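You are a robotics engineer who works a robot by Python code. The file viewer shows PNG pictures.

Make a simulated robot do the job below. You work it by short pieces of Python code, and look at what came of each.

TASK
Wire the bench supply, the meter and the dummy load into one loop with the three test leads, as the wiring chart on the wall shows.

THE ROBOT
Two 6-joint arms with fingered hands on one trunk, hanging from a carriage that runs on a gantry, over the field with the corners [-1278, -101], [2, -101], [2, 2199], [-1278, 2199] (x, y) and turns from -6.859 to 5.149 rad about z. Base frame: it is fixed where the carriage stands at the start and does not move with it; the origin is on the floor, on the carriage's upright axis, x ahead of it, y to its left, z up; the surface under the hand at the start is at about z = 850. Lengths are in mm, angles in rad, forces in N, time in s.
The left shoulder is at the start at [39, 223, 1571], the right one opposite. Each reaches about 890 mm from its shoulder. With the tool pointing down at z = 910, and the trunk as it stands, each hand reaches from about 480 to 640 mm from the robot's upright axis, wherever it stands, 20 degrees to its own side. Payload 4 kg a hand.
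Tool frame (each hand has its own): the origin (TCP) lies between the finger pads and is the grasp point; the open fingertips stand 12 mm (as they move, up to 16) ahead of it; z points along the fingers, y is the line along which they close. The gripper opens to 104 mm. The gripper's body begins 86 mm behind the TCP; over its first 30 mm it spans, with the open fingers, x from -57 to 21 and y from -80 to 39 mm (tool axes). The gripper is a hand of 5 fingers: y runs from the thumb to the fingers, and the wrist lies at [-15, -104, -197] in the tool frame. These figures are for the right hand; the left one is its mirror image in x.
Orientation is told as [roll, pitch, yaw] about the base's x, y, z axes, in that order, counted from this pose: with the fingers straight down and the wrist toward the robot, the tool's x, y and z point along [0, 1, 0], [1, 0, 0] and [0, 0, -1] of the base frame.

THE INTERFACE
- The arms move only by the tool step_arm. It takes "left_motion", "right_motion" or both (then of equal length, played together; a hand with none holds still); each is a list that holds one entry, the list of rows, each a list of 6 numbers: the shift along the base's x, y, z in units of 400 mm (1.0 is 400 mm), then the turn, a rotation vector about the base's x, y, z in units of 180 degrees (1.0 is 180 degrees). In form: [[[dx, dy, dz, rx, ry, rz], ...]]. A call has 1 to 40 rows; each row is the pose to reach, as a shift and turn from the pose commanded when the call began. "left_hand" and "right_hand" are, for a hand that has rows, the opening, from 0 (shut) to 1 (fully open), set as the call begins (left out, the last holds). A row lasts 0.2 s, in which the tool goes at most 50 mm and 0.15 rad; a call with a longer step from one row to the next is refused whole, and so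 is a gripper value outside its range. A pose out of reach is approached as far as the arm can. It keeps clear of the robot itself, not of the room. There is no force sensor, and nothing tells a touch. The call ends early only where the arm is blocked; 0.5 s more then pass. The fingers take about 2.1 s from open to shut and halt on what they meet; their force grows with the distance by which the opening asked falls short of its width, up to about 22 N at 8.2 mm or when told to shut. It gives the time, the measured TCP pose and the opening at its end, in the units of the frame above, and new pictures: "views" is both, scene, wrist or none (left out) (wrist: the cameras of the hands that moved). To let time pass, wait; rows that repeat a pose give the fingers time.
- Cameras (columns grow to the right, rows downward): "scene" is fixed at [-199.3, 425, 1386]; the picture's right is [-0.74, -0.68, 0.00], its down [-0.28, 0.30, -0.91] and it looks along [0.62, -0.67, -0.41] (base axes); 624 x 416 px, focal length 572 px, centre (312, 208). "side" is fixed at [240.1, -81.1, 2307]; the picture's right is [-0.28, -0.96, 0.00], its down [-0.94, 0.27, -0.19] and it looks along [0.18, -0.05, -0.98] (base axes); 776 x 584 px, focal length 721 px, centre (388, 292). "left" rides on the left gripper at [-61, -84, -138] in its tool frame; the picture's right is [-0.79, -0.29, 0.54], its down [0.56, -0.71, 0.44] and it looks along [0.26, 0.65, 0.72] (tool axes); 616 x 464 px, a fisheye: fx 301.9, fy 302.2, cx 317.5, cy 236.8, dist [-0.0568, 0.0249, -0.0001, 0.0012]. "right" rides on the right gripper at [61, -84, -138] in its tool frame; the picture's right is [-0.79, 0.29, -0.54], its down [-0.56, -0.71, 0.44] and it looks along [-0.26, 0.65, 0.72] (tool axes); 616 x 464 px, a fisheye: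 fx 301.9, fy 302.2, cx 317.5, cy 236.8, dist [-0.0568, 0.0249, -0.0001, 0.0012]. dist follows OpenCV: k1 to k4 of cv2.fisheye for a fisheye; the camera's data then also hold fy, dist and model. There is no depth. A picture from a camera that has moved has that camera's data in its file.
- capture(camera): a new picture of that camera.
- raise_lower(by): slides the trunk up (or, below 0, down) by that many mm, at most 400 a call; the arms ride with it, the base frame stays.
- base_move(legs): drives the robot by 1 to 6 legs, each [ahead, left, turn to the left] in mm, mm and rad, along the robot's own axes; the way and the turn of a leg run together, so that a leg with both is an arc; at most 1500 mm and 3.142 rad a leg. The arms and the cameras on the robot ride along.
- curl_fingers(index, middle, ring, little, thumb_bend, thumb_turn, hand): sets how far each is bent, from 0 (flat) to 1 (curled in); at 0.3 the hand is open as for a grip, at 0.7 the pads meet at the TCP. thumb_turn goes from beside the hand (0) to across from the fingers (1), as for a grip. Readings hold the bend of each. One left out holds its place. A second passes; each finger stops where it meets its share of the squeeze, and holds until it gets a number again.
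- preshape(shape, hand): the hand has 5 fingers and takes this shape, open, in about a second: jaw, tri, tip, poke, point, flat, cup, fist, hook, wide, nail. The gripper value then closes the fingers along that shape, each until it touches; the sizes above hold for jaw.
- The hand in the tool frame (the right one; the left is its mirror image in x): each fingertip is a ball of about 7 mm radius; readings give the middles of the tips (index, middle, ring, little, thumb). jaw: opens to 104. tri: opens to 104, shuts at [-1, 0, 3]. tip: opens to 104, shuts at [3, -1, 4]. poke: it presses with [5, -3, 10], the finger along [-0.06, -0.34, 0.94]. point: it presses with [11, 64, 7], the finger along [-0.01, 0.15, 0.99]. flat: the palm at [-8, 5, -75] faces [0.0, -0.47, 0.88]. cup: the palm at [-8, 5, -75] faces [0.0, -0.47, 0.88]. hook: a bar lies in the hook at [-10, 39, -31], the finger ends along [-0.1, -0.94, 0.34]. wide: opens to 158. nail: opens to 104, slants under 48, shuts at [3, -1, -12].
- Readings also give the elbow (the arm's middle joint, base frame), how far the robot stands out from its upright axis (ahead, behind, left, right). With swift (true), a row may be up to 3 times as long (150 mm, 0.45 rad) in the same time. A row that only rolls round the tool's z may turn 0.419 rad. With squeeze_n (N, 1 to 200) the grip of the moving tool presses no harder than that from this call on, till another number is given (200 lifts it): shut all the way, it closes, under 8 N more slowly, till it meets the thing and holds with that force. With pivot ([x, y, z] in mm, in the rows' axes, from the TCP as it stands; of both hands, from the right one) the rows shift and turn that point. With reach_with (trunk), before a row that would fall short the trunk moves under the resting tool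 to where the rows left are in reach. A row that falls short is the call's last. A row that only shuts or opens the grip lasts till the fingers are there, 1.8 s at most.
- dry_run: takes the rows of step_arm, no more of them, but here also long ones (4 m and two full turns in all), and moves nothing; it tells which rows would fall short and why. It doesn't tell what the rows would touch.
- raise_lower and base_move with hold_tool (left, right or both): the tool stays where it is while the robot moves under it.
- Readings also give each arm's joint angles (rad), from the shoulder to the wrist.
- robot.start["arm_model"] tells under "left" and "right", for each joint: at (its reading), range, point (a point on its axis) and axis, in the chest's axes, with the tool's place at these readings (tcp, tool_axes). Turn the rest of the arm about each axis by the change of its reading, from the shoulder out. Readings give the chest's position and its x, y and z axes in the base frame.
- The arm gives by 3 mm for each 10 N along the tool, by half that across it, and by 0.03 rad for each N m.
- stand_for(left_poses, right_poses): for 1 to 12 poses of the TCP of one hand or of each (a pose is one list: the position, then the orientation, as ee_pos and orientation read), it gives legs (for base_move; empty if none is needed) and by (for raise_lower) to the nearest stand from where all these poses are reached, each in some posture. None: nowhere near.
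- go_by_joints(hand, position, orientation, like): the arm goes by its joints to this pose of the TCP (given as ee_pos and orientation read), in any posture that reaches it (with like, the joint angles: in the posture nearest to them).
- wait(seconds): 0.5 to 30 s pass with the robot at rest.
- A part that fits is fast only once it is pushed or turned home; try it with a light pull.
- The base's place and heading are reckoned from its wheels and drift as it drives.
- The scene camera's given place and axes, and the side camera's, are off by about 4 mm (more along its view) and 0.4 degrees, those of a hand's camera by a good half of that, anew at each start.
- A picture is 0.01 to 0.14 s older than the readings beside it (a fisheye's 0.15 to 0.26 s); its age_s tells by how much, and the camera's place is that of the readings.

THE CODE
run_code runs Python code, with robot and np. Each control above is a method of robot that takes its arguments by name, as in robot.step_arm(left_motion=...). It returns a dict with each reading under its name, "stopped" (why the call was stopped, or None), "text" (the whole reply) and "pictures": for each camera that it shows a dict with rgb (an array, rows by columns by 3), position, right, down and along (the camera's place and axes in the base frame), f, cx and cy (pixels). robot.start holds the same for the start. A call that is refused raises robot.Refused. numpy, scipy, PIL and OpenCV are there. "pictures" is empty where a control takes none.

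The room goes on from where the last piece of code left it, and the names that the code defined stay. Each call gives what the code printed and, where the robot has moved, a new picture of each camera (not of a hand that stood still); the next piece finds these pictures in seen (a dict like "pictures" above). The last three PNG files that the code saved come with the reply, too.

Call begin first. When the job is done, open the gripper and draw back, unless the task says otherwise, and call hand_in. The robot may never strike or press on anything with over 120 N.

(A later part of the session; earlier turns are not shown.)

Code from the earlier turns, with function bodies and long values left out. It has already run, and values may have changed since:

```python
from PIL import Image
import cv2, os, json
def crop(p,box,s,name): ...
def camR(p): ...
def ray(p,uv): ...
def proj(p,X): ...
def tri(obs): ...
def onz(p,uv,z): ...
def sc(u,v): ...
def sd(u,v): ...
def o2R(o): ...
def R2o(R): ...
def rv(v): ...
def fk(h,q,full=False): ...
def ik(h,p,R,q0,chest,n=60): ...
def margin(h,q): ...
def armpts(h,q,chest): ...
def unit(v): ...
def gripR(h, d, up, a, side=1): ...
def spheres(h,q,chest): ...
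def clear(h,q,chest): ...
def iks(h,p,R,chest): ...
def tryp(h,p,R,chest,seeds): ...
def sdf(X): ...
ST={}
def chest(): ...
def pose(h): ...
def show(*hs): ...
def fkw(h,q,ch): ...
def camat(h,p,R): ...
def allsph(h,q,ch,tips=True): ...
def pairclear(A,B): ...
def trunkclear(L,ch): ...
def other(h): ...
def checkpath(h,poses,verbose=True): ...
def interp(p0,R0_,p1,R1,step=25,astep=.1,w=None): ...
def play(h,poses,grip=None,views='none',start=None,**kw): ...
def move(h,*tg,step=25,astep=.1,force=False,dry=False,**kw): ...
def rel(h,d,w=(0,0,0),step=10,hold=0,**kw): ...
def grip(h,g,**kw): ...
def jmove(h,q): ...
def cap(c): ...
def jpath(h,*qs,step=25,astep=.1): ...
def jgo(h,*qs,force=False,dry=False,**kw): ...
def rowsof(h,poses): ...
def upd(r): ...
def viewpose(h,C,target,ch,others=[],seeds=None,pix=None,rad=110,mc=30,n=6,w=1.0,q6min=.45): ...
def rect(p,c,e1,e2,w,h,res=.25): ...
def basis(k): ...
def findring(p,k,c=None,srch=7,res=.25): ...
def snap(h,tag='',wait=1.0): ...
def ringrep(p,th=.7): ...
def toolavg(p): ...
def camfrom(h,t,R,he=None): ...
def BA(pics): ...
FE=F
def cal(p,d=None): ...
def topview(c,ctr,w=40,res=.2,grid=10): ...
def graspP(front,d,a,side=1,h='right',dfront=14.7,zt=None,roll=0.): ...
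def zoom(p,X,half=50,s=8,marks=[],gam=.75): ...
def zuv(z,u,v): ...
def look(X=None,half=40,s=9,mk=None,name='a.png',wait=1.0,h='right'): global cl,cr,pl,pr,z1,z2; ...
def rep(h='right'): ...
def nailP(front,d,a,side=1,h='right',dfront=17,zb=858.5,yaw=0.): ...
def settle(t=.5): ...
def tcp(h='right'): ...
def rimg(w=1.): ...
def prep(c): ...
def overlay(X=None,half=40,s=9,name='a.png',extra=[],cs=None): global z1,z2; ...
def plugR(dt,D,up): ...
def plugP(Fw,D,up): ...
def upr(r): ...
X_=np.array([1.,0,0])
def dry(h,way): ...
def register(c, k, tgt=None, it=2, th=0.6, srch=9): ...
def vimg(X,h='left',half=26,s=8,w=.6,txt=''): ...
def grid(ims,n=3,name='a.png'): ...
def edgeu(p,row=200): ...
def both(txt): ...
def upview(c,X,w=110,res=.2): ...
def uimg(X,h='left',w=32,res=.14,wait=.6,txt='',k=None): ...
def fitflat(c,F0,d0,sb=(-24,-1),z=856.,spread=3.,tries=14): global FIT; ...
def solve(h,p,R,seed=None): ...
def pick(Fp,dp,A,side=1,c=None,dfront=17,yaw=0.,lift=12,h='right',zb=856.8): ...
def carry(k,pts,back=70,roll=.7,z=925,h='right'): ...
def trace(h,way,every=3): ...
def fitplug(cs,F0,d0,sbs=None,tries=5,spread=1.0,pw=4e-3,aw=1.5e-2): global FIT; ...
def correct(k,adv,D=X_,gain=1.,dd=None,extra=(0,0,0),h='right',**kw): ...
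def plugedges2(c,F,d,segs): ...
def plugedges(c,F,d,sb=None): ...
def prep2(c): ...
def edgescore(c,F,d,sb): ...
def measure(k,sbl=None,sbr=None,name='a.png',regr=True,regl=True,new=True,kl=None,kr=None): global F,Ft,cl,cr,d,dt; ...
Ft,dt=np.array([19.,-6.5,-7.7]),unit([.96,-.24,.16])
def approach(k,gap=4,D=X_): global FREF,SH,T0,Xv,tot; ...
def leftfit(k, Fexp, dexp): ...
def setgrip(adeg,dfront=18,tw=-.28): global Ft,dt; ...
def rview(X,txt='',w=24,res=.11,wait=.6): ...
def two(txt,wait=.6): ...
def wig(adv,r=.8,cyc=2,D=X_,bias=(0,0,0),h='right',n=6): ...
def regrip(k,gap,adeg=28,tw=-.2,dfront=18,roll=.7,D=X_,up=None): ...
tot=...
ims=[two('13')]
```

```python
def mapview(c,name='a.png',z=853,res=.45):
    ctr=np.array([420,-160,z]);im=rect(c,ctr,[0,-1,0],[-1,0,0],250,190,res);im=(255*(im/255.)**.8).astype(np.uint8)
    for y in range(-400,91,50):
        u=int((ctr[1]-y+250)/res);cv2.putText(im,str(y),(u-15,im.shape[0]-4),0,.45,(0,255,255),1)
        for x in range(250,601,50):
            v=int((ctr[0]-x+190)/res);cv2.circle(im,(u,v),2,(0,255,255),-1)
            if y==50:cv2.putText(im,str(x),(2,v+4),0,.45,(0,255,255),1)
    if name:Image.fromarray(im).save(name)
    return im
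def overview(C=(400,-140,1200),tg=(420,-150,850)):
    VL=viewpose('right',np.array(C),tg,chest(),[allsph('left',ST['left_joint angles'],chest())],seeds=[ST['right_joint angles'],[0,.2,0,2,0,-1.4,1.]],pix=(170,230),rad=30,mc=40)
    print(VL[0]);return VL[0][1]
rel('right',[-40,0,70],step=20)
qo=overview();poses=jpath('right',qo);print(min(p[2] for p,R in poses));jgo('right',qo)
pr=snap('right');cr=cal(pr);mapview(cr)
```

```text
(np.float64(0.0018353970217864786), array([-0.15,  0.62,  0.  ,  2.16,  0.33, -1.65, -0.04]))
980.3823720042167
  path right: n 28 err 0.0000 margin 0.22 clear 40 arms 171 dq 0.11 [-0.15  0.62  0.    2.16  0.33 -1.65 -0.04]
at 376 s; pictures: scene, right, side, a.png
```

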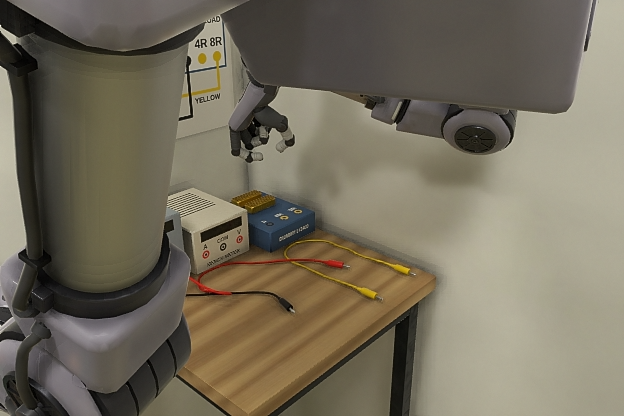

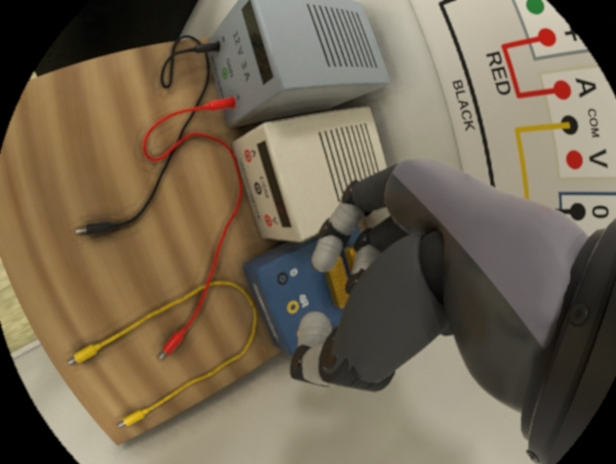

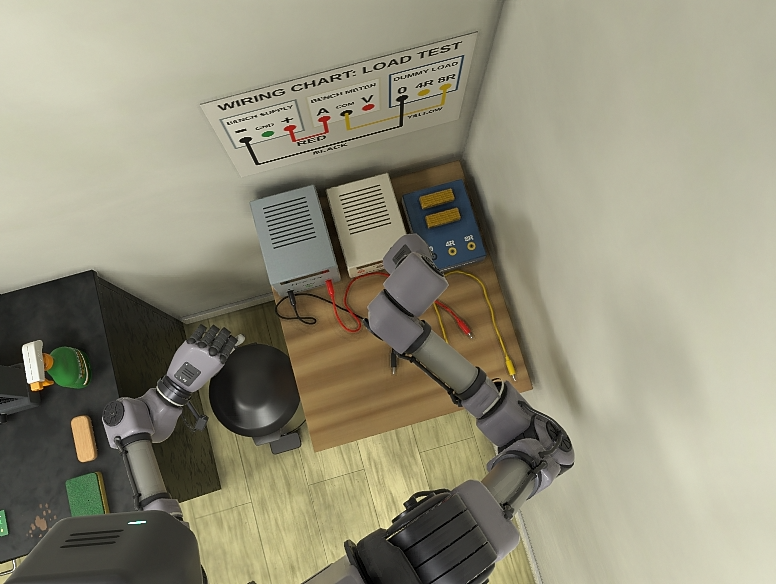

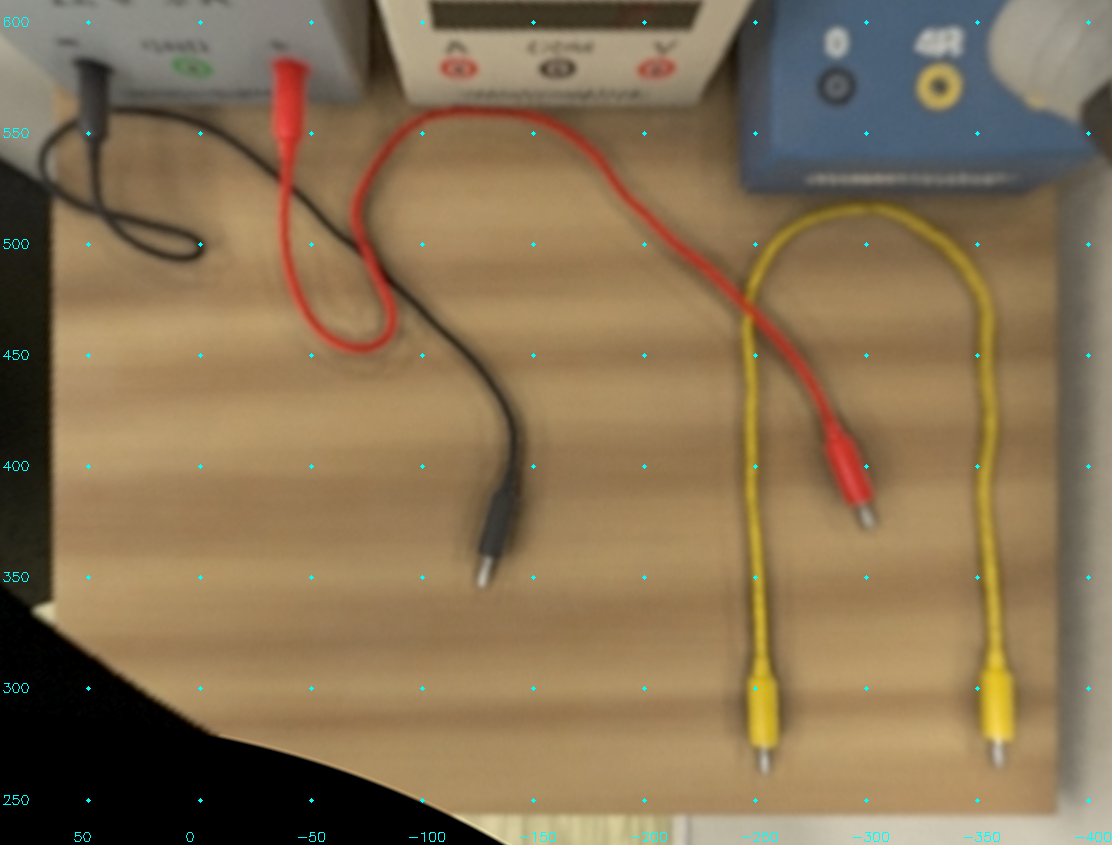

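```python
def hover(Fp,dp,A,side,seed,hz=30,dfront=17,yaw=0.,via=None,sb=(-12,-1)):
    global pr,cr
    pg,Rg=nailP(Fp,dp,A,side,'right',dfront,yaw=yaw)
    q1=solve('right',pg+[0,0,hz+50],Rg,seed);print(q1,clear('right',q1,chest()),clear('right',solve('right',pg,Rg,q1),chest()),solve('right',pg,Rg,q1))
    poses=jpath('right',*(via or[]),q1);print('min z',min(p[2] for p,R in poses),'min sdf',min(sdf(p)[0] for p,R in poses))
    assert min(sdf(p)[0] for p,R in poses)>45
    jgo('right',*(via or[]),q1);move('right',(pg+[0,0,hz],Rg),step=15)
    pr=snap('right');cr=cal(pr)
Fp,dp=fitflat(cr,[383,-298],[-.94,-.35],sb=(-24,-1),spread=1.5)
hover(Fp,dp,np.radians(-10),-1,[0,.3,0,1.4,-.3,-1.2,1.5],dfront=13)
Image.fromarray(topview(cr,[*(Fp-dp*10)[:2],856],40,.1)).save('a.png');print(Fp-dp*10)
```

```text
flat fit -1.21 [ 385.52 -295.4   856.  ] [-0.93 -0.38  0.  ]
[-0.55  0.45  0.    1.87 -0.3  -1.25  1.89] 51.78677815581682 40.939576506554545 [-0.45  0.33  0.    1.55 -0.43 -1.02  1.92]
min z 925.4317092701624 min sdf 75.4317092701624
  path right: n 18 err 0.0000 margin 0.37 clear 46 arms 271 dq 0.13 [-0.55  0.45  0.    1.87 -0.3  -1.25  1.89]
  path right: n 4 err 0.0000 margin 0.56 clear 57 arms 305 dq 0.05 [-0.49  0.36  0.    1.68 -0.38 -1.1   1.9 ]
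  off [ 1.66 -2.19  0.47] [ 0.09 -0.36  0.06]
[ 394.79 -291.64  856.  ]
at 382 s; pictures: scene, right, side, a.png
```

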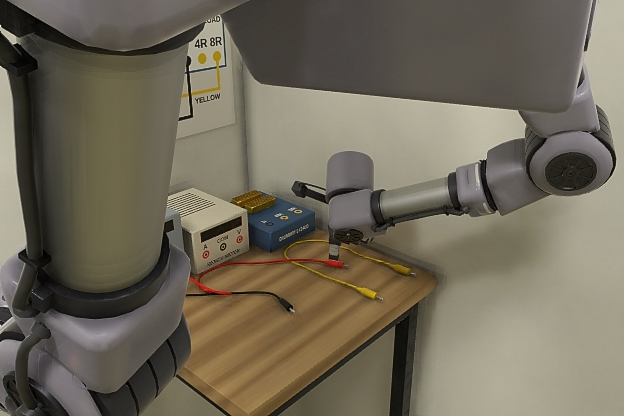

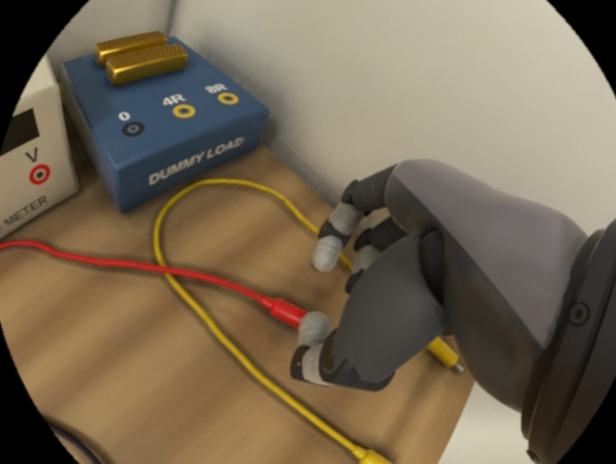

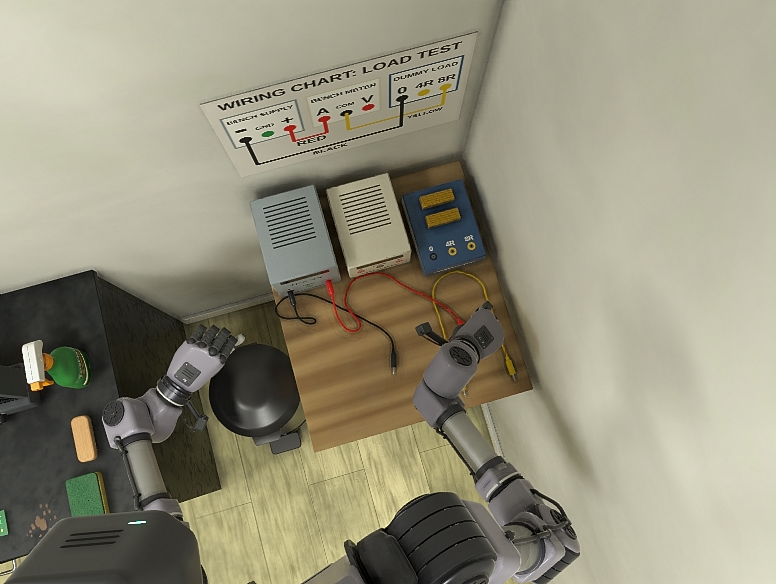

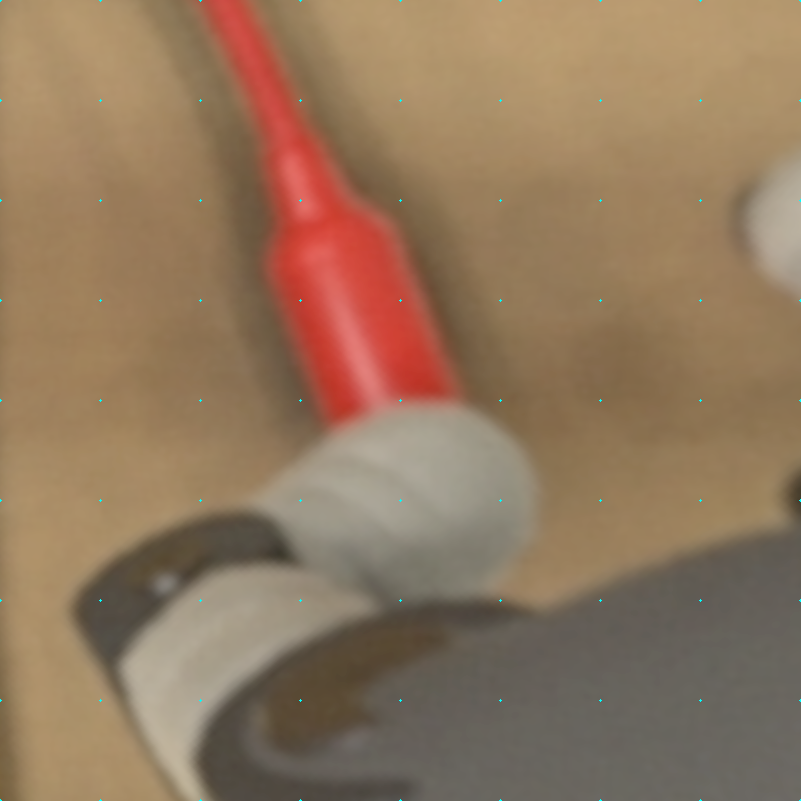

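```python
Fp=np.array([386,-295.1,856]);pick(Fp,dp,np.radians(-10),side=-1,dfront=13,lift=14)
p1=snap('right');rep()
p,R=pose('right');R2=rv([0,0,-.45])@R
move('right',(p+[0,15,12],None),([378,-198,868],R2),step=15)
p2=snap('right');rep()
Image.fromarray(np.hstack([p1['rgb'],p2['rgb']])).save('a.png')
```

```text
[396.7, -292.8, 848.3] [0.174, -0.006, -1.184] w 26.0 [[8.3, 19.1, -12.0], [-9.4, -3.9, -47.9], [0.5, -21.4, -12.7]]
[395.7, -291.5, 844.7] [0.174, -0.004, -1.184] w 26.7 [[8.3, 19.1, -12.0], [-9.4, -3.9, -47.9], [-0.1, -20.0, -13.1]]
[396.0, -292.4, 843.1] [0.172, -0.006, -1.184] w 8.2 [[6.9, 8.3, -12.1], [-10.2, -2.6, -56.3], [-0.3, -14.2, -13.9]]
[395.8, -292.0, 856.8] [0.172, -0.006, -1.184] w 7.6 [[6.9, 8.3, -12.1], [-10.7, -3.3, -53.8], [1.5, -14.2, -14.7]]
  path right: n 8 err 0.0000 margin 0.22 clear 58 arms 180 dq 0.07 [-0.3   0.02  0.    1.6  -0.65 -1.45  2.12]
  off [-0.5  0.3 -0.4] [-0.05  0.12 -0.12]
[377.9, -198.2, 867.7] [0.169, -0.006, -1.634] w 7.6 [[6.9, 8.3, -12.1], [-10.7, -3.3, -53.8], [1.5, -14.2, -14.7]]
at 393 s; pictures: scene, right, side, a.png
```

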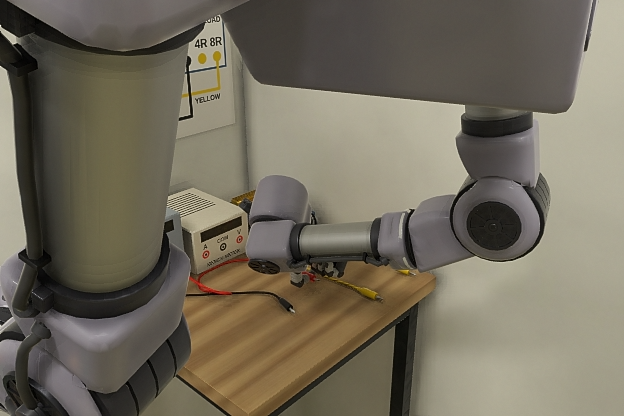

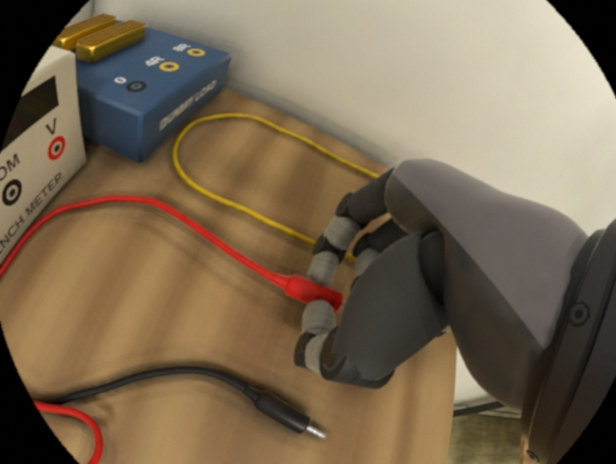

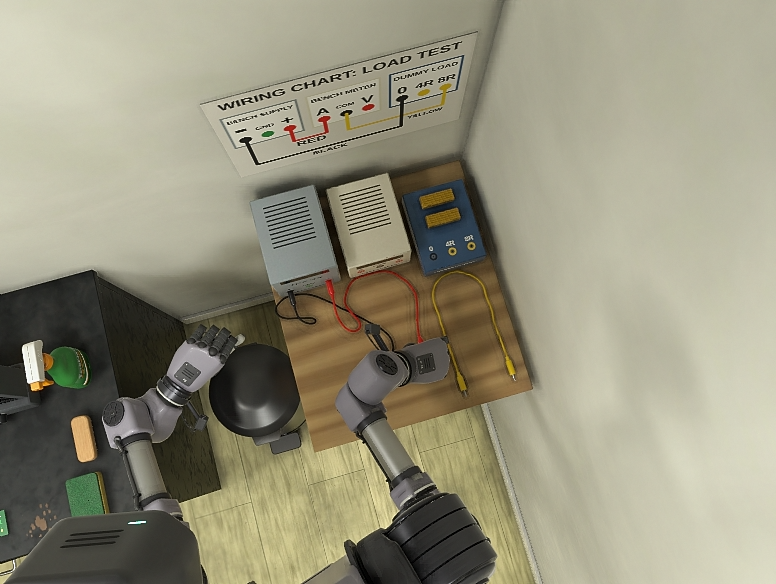

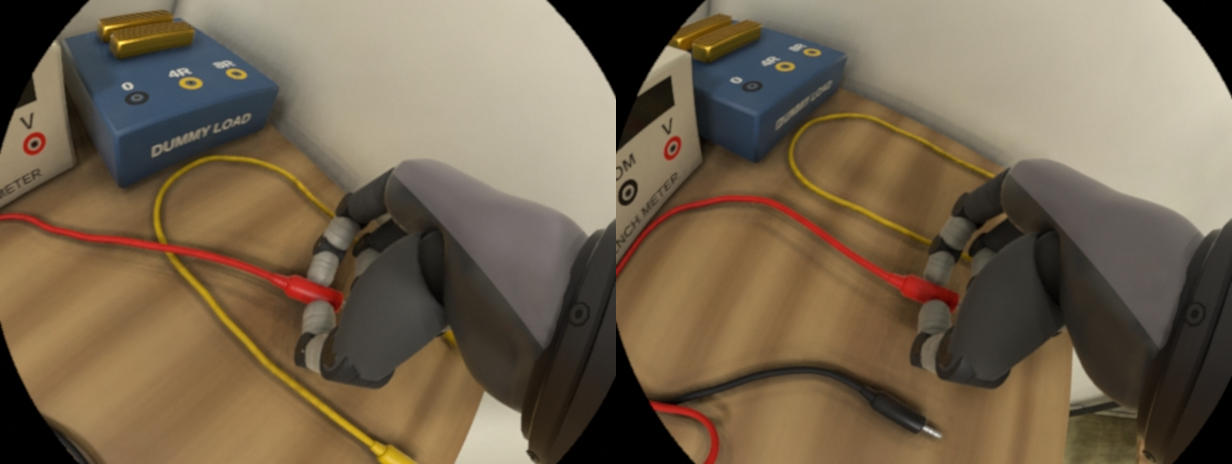

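```python
def putdown(z=845.):
    p,R=pose('right');rel('right',[0,0,z-p[2]],step=5);settle();grip('right',0.24);rel('right',[0,0,8],step=4);rel('right',[0,0,60],step=20)
putdown()
pr=snap('right');cr=cal(pr);mapview(cr,'b.png')
Fp,dp=fitflat(cr,[365,-193],[-.98,.2],sb=[(-26,-14),(-38,-32)],spread=3);overlay(cs=[cr],X=Fp-dp*10)
```

```text
flat fit -0.99 [ 359.29 -189.28  856.  ] [-0.89  0.46  0.  ]
at 399 s; pictures: scene, right, side, b.png, a.png
```

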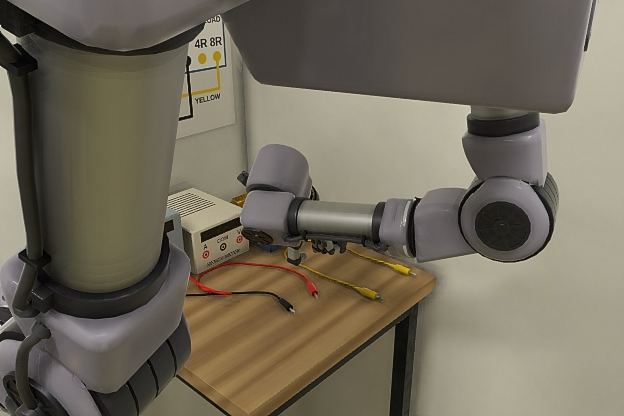

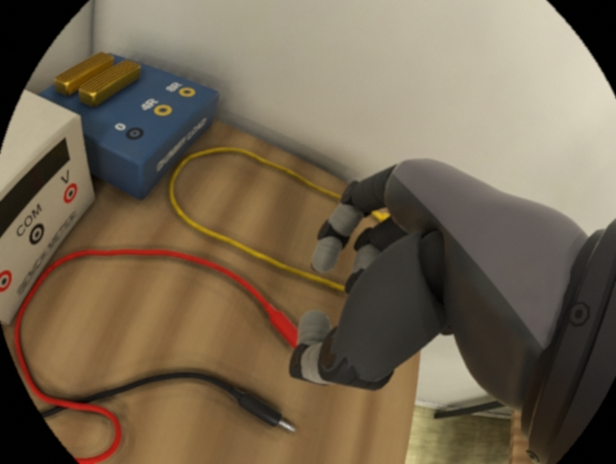

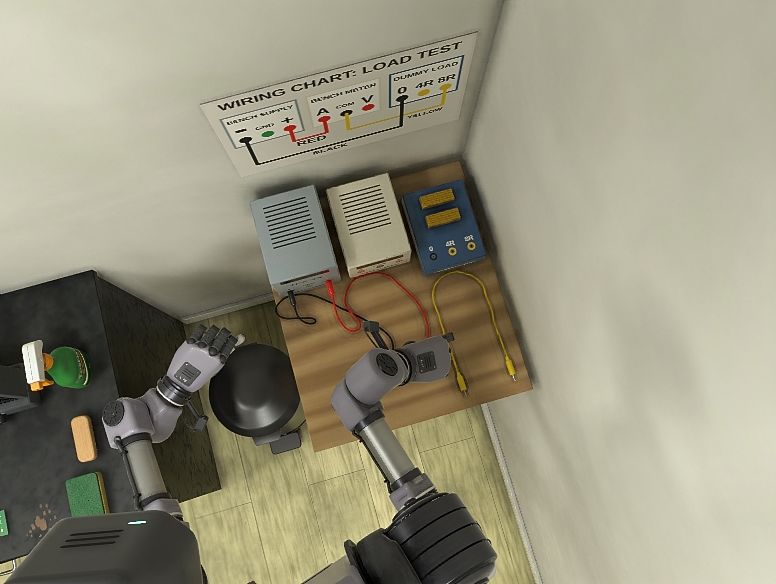

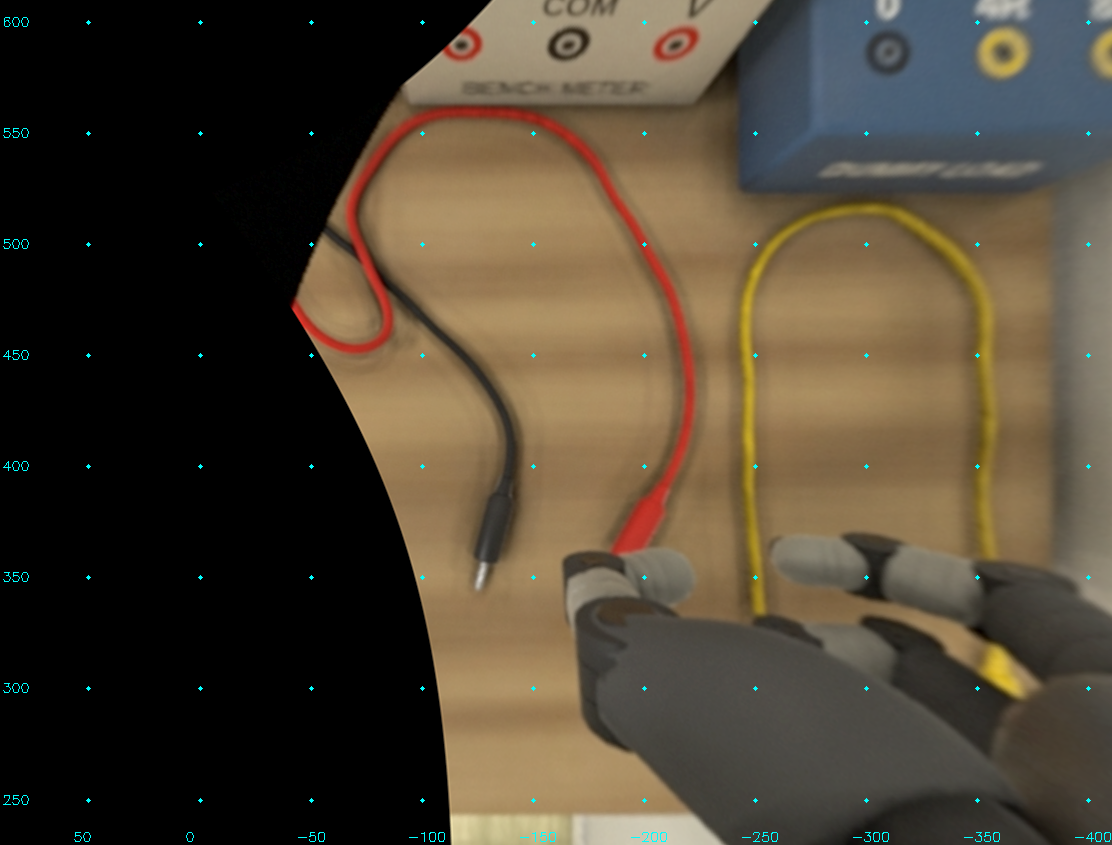

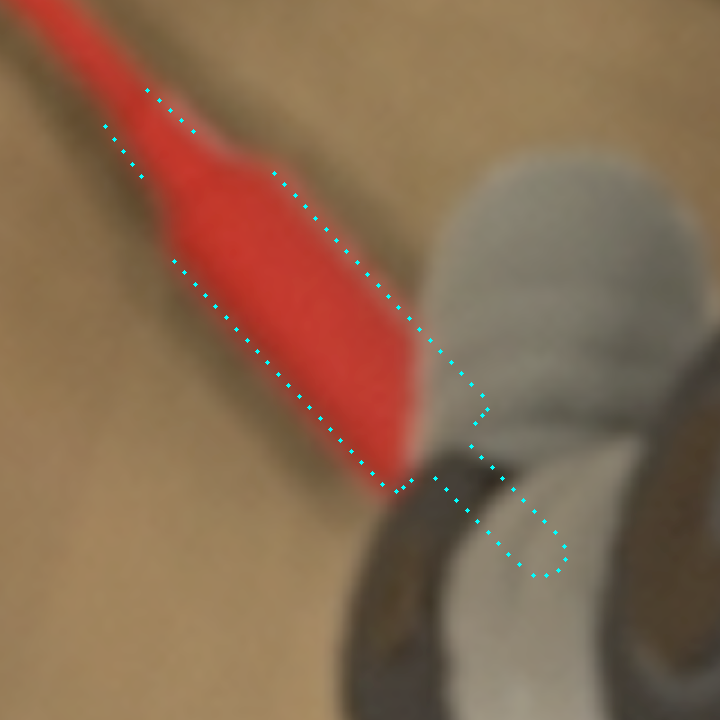

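```python
A=np.radians(20);YW=-.39
pg,Rg=nailP(Fp,dp,A,1,'right',20,yaw=YW)
for hz in(0,30,80):
    q=solve('right',pg+[0,0,hz],Rg,[0,.5,0,1.7,1,-1.2,-.8]);L=spheres('right',q,chest());c=sdf(L[:,:3])-L[:,3];print(q,c.min(),c.argmin())
poses=jpath('right',q);checkpath('right',poses)
```

```text
[-0.42  0.69  0.    1.56  1.48 -0.78 -0.77] -0.040127528350694774 3
[-0.49  0.78  0.    1.68  1.48 -0.73 -0.66] -23.128200267453963 3
[-0.62  0.97  0.    1.86  1.52 -0.6  -0.5 ] -63.37747989227415 3
  path right: n 24 err 0.0001 margin 0.25 clear -63 arms 188 dq 0.15 [-0.62  0.97  0.    1.86  1.52 -0.6  -0.5 ]
at 399 s; pictures: none, as the robot has not moved
```

```python
def evalstand(ch,items):
    s=''
    for nm,(p,R),seed in items:
        q,e=ik('right',p,R,seed,ch);s+=' %s:'%nm+('m%.2f c%.0f'%(margin('right',q),clear('right',q,ch)) if e<2e-3 else ' - ')
    return s
setgrip(20,20,-.38)
items=[('pick',(pg,Rg),[0,.5,0,1.7,1,-1.2,-.8]),('hov',(pg+[0,0,35],Rg),[0,.5,0,1.7,1,-1.2,-.8]),('MA',plugP(FE['MA']-[70,0,0],X_,upr(.7)),[0,.1,0,1.5,.1,-1.4,2.3]),('MC',plugP(FE['MC']-[70,0,0],X_,upr(.6)),[0,.1,0,1.5,.1,-1.4,2.3])]
for ch in[(0,99,1540,.297),(0,99,1600,.297),(0,170,1470,.297),(0,99,1470,.1),(0,99,1540,.1),(0,60,1560,.1),(-60,99,1520,.297),(-60,99,1520,.15)]:print(ch,evalstand(ch,items))
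```

```text
(0, 99, 1540, 0.297)  pick:m0.75 c17 hov:m0.82 c16 MA:m0.41 c53 MC:m0.45 c56
(0, 99, 1600, 0.297)  pick:m0.56 c18 hov:m0.71 c17 MA:m0.37 c53 MC:m0.41 c56
(0, 170, 1470, 0.297)  pick:m0.74 c17 hov:m0.63 c16 MA:m0.60 c53 MC:m0.60 c56
(0, 99, 1470, 0.1)  pick:m0.69 c16 hov:m0.75 c16 MA:m0.24 c53 MC:m0.29 c56
(0, 99, 1540, 0.1)  pick:m0.59 c17 hov:m0.64 c16 MA:m0.23 c53 MC:m0.27 c56
(0, 60, 1560, 0.1)  pick:m0.51 c17 hov:m0.54 c16 MA:m0.16 c53 MC:m0.19 c56
(-60, 99, 1520, 0.297)  pick:m0.76 c17 hov:m0.82 c16 MA:m0.43 c53 MC:m0.47 c56
(-60, 99, 1520, 0.15)  pick:m0.63 c17 hov:m0.67 c16 MA:m0.29 c53 MC:m0.32 c56
at 399 s; pictures: none, as the robot has not moved
```

```python
upd(robot.raise_lower(by=80));show()
ch=chest()
for hz in(0,30,80):
    q=solve('right',pg+[0,0,hz],Rg,[0,.5,0,1.7,1,-1.2,-.8]);L=spheres('right',q,chest());c=sdf(L[:,:3])-L[:,3];print(q,c.min(),c.argmin(),L[c.argmin()])
q=solve('right',pg+[0,0,55],Rg,q);qm=(np.array(ST['right_joint angles'])+q)/2+[0,-.1,0,0,0,0,0]
if jgo('right',qm,q,dry=True):
    jgo('right',qm,q);move('right',(pg+[0,0,30],Rg),step=15)
    pr=snap('right');cr=cal(pr);Fp,dp=fitflat(cr,Fp,dp,sb=(-14,-1),spread=2);overlay(cs=[cr],X=Fp-dp*5)
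```

```text
left [503.7, 140.3, 1058.1] [0.71, -0.968, -1.528] w 0.0 q [0.278, -0.19, 0.0, 1.011, 1.653, -1.227, -2.307]
right [377.6, -196.4, 993.2] [0.168, -0.005, -1.636] w 25.6 q [-0.316, 0.014, 0.0, 1.766, -0.648, -1.566, 2.033]
chest [-3.4, 97.5, 1548.8, 0.297] t 400.6
[-0.19  0.53  0.    1.13  1.52 -0.85 -1.1 ] 16.817159187231198 11 [ 347.94 -330.18 1022.35   55.  ]
[-0.29  0.58  0.    1.32  1.49 -0.83 -0.96] 16.50632866768791 11 [ 348.59 -330.49 1052.34   55.  ]
[-0.42  0.69  0.    1.56  1.47 -0.78 -0.76] -0.5168758220842733 3 [  88.52 -337.52 1294.41   65.  ]
  path right: n 27 err 0.0001 margin 0.23 clear 16 arms 182 dq 0.14 [-0.35  0.63  0.    1.44  1.48 -0.8  -0.86]
  path right: n 27 err 0.0001 margin 0.23 clear 16 arms 182 dq 0.14 [-0.35  0.63  0.    1.44  1.48 -0.8  -0.86]
  path right: n 2 err 0.0000 margin 0.78 clear 16 arms 309 dq 0.07 [-0.29  0.58  0.    1.32  1.49 -0.83 -0.96]
  off [ 0.22  1.28 -1.46] [ 0.23 -0.1  -0.34]
  flat fit -1.11 [ 361.71 -191.87  856.  ] [-0.87  0.49  0.  ]
at 409 s; pictures: scene, right, left, side, a.png
```

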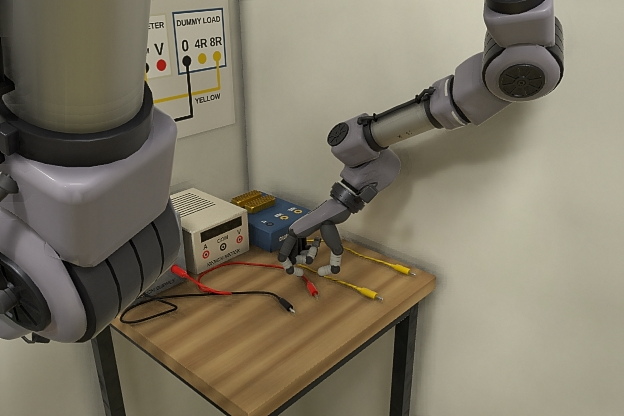

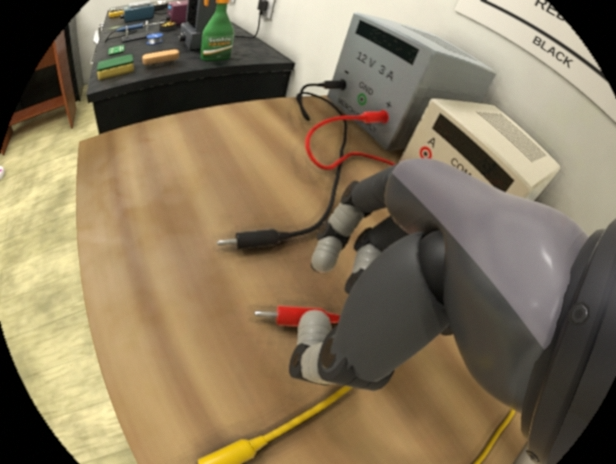

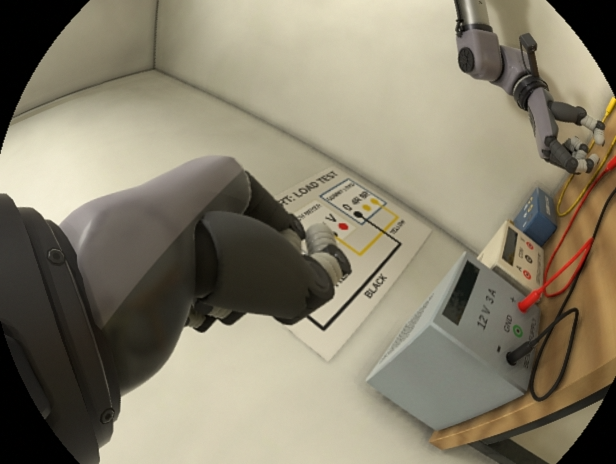

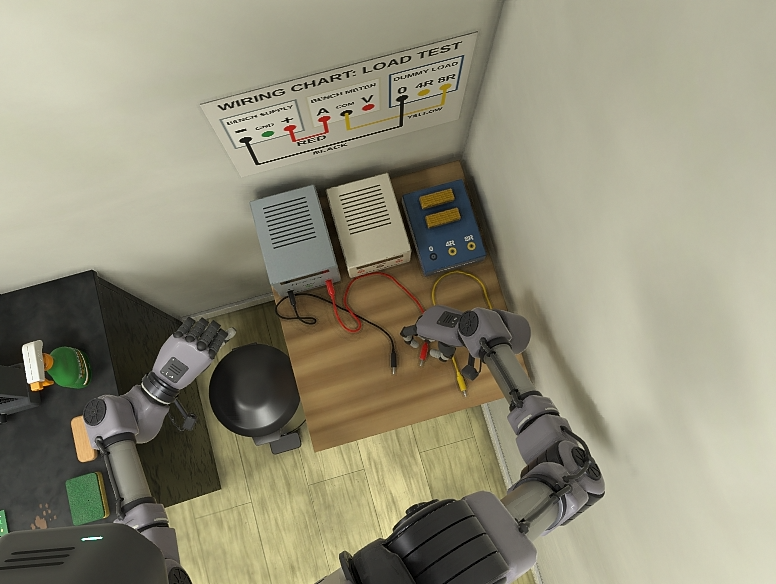

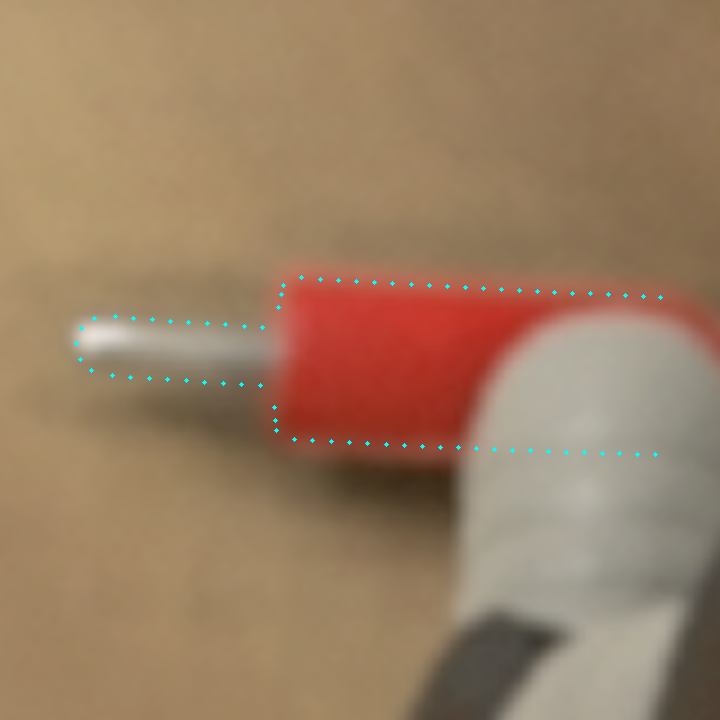

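```python
pick(Fp,dp,A,dfront=19.5,yaw=YW,zb=857.2)
pr=snap('right');cr=cal(pr);t,R=cr['tool'];rep()
Image.fromarray(zoom(cr,t+R@[10,-3,-8],45,8)[0]).save('a.png')
```

```text
[378.7, -200.6, 848.3] [0.344, -0.003, 0.675] w 25.6 [[8.0, 19.4, -11.5], [-8.9, -3.9, -46.9], [1.4, -19.9, -13.1]]
[380.0, -202.0, 844.5] [0.345, 0.001, 0.674] w 25.8 [[8.0, 19.4, -11.5], [-8.9, -3.9, -46.9], [0.9, -19.8, -13.7]]
[378.6, -201.2, 845.3] [0.345, -0.002, 0.675] w 7.3 [[5.9, 6.0, -12.9], [-10.4, -2.9, -57.2], [1.0, -16.2, -14.4]]
[379.9, -199.9, 854.2] [0.345, -0.004, 0.675] w 5.9 [[5.6, 7.1, -10.5], [-9.6, -3.8, -53.9], [0.4, -14.4, -14.4]]
at 416 s; pictures: scene, right, side, a.png
```

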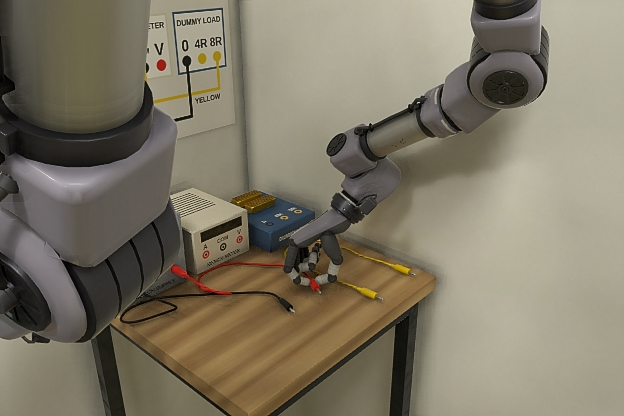

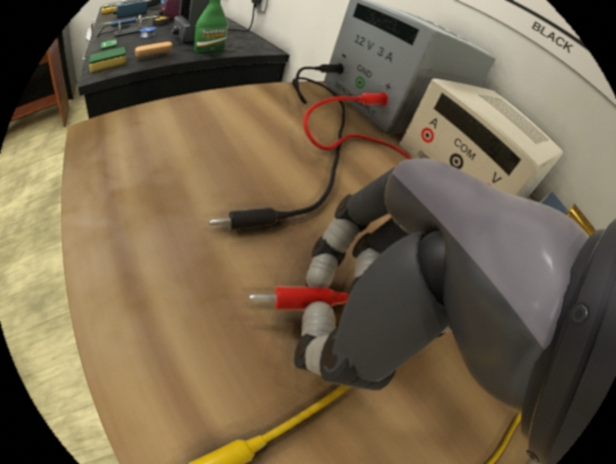

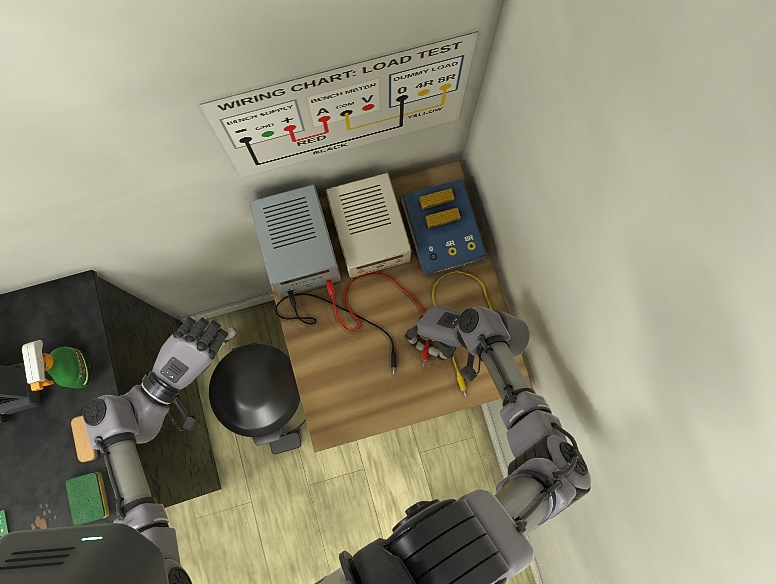

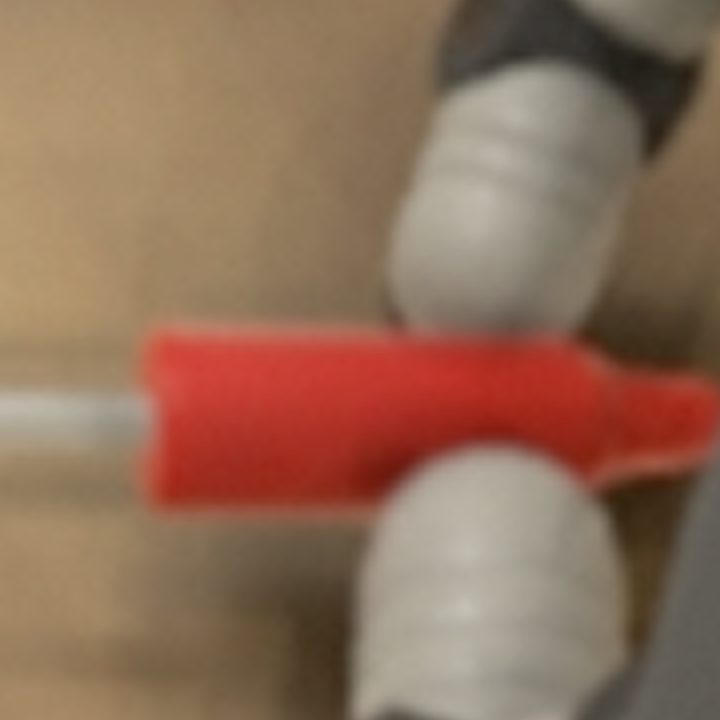

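```python
setgrip(20,21,-.38);Ft=Ft+[0,-1,.5]
p,R=pose('right')
way=carry('MA',[(120,(385,-150),.1),(80,(420,-135),.25),(40,(455,-125),.45),(0,(480,-120),.65)],back=55,roll=.65,z=920)
way=[(p+[0,5,15],None),(p+[5,35,45],None)]+way[1:]
trace('right',way,6)
if move('right',*way,dry=True):
    move('right',*way,step=20);measure('MA')
```

```text
0 [ 379.9 -194.9  869.2] [-0.28  0.57  0.    1.29  1.49 -0.81 -0.96] 0.000 20 11 [ 346.92 -327.26 1046.09   55.  ]
6 [ 392.83 -167.33  904.81] [-0.39  0.47  0.    1.62  0.81 -0.74 -0.07] 0.000 59 3 [  60.19 -277.87 1252.98   65.  ]
12 [ 406.03 -162.5   907.62] [-0.35  0.33  0.    1.64  0.29 -0.87  0.67] 0.000 97 16 [ 420.63 -205.8   987.22   40.  ]
18 [ 420.47 -151.47  907.72] [-0.26  0.23  0.    1.59  0.07 -1.08  1.22] 0.000 96 16 [ 420.76 -199.63  985.86   40.  ]
24 [ 436.02 -136.53  908.04] [-0.15  0.2   0.    1.53  0.08 -1.3   1.7 ] 0.000 93 16 [ 420.47 -186.63  983.36   40.  ]
30 [ 452.54 -119.88  908.72] [-0.11  0.2   0.    1.51  0.21 -1.36  2.2 ] 0.000 88 16 [ 415.01 -166.46  978.34   40.  ]
  path right: n 35 err 0.0000 margin 0.38 clear 20 arms 168 dq 0.17 [ 0.02  0.18  0.    1.27  0.25 -1.25  2.31]
  path right: n 37 err 0.0000 margin 0.38 clear 20 arms 168 dq 0.17 [ 0.02  0.18  0.    1.27  0.25 -1.25  2.31]
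  off [-1.59 -1.56  0.62] [ 0.08 -0.12 -0.17]
tcp [ 483.76 -114.12  876.88] [-0.01  0.72 -2.1 ] w 5.6 tips [[5.6, 7.1, -10.5], [-9.6, -3.8, -53.9], [1.0, -15.4, -13.2]]
 reg r [-0.07 -0.82 -0.3 ] 0.87
 reg l [ 1.63  1.21 -0.81] 0.86
  fit score -2.20 axial split 1.4
 Ft [ 20.72 -10.92  -3.46] dt [ 0.9  -0.34  0.28] d [99.79 -6.55  0.06] F-sock [-56.42  -1.06  -1.08] tip [-42.45  -1.98  -1.07]
at 425 s; pictures: scene, right, side, b.png, a.png
```

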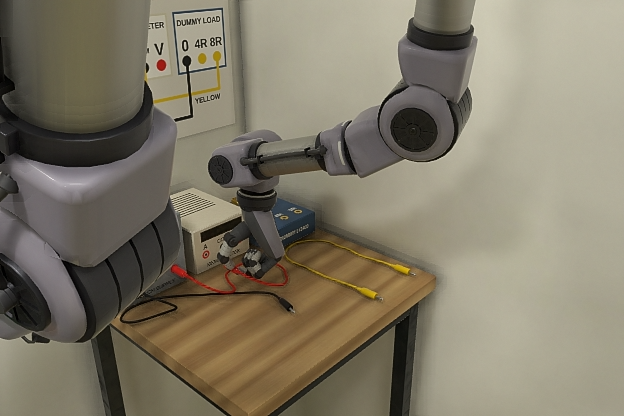

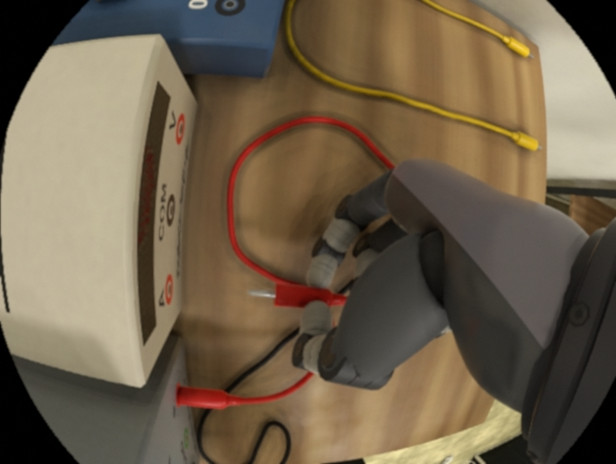

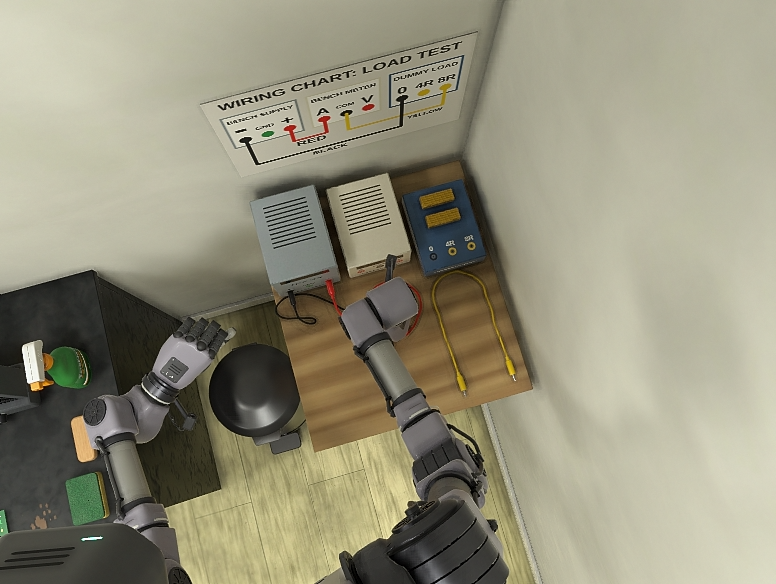

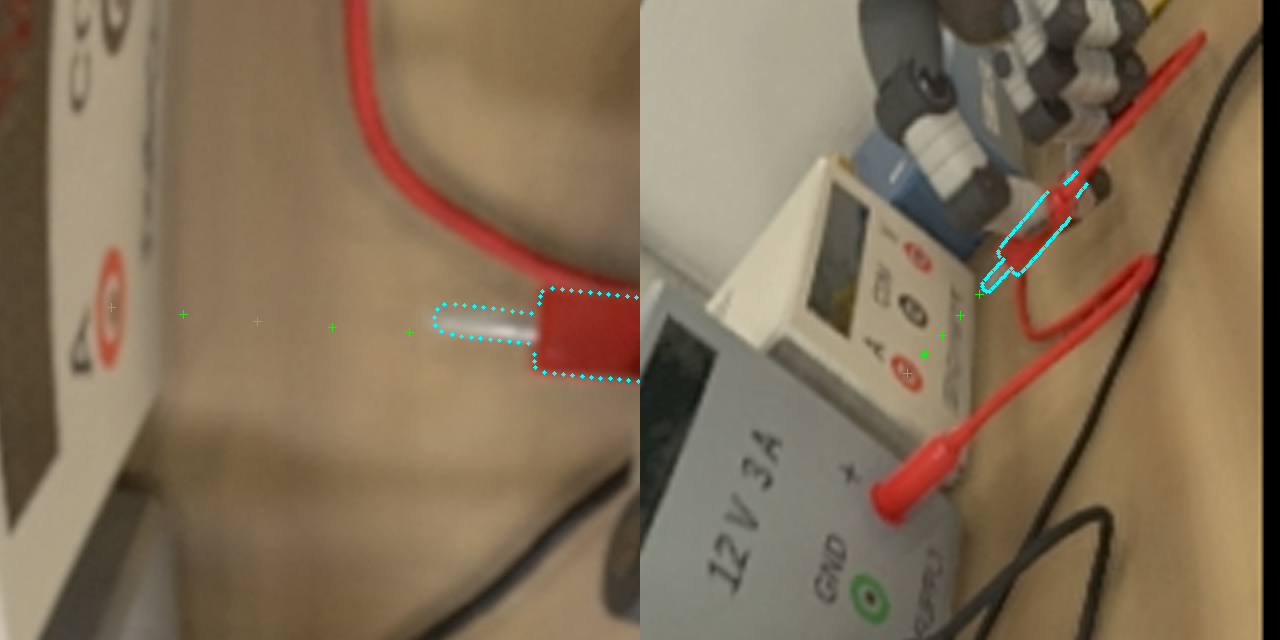

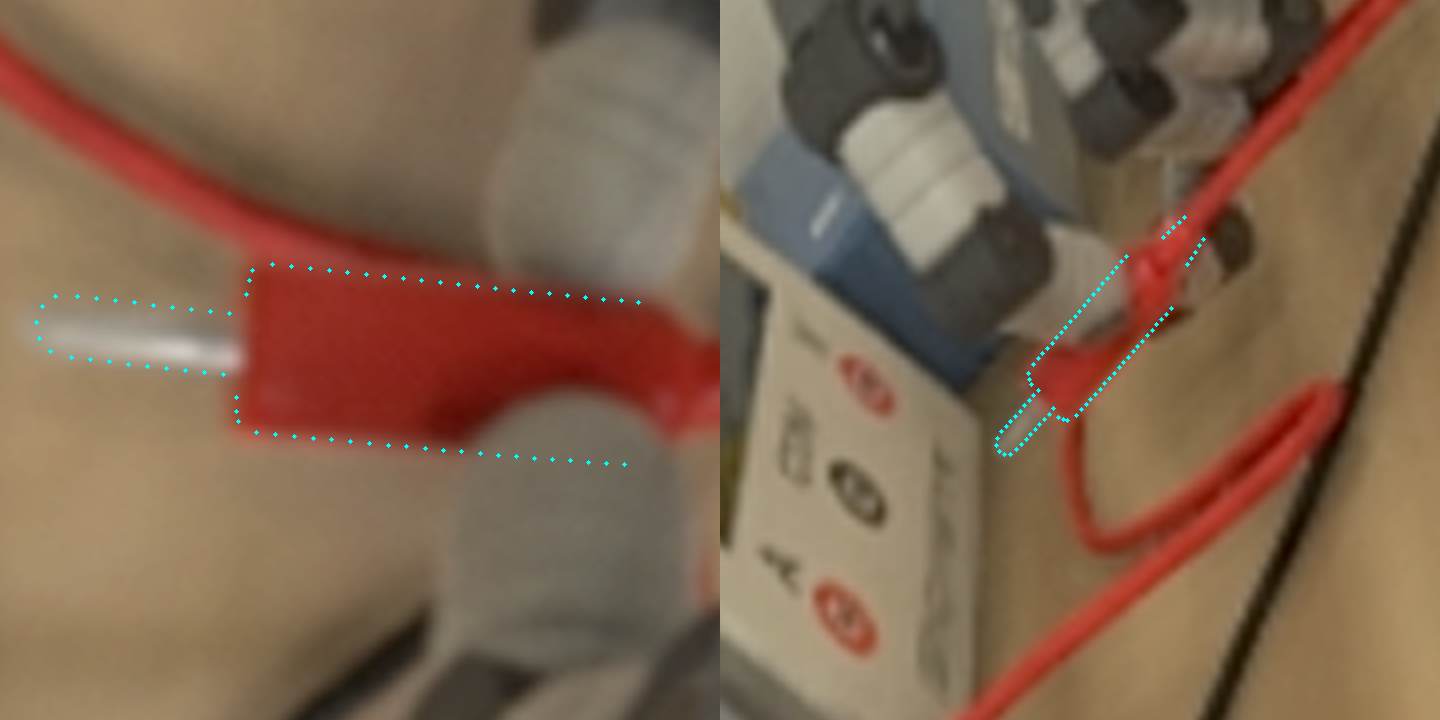

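```python
correct('MA',24,dd=[1,-.025,0],extra=(0,-.3,0))
measure('MA')
```

```text
corr shift [23.86  0.8   1.07] rot [-0.    0.    1.43]
tcp [ 508.79 -111.83  878.63] [-0.02  0.72 -2.08] w 5.6 tips [[5.6, 7.1, -10.5], [-9.6, -3.8, -53.9], [1.0, -15.4, -13.2]]
 reg r None 0.58
 reg l [ 1.62  1.22 -0.84] 0.87
  fit score -2.30 axial split -0.6
 Ft [ 21.46 -11.51  -4.67] dt [ 0.9  -0.32  0.3 ] d [99.9  -3.99 -2.11] F-sock [-31.72   1.96   2.24] tip [-17.73   1.4    1.94]
at 427 s; pictures: scene, right, side, b.png, a.png
```

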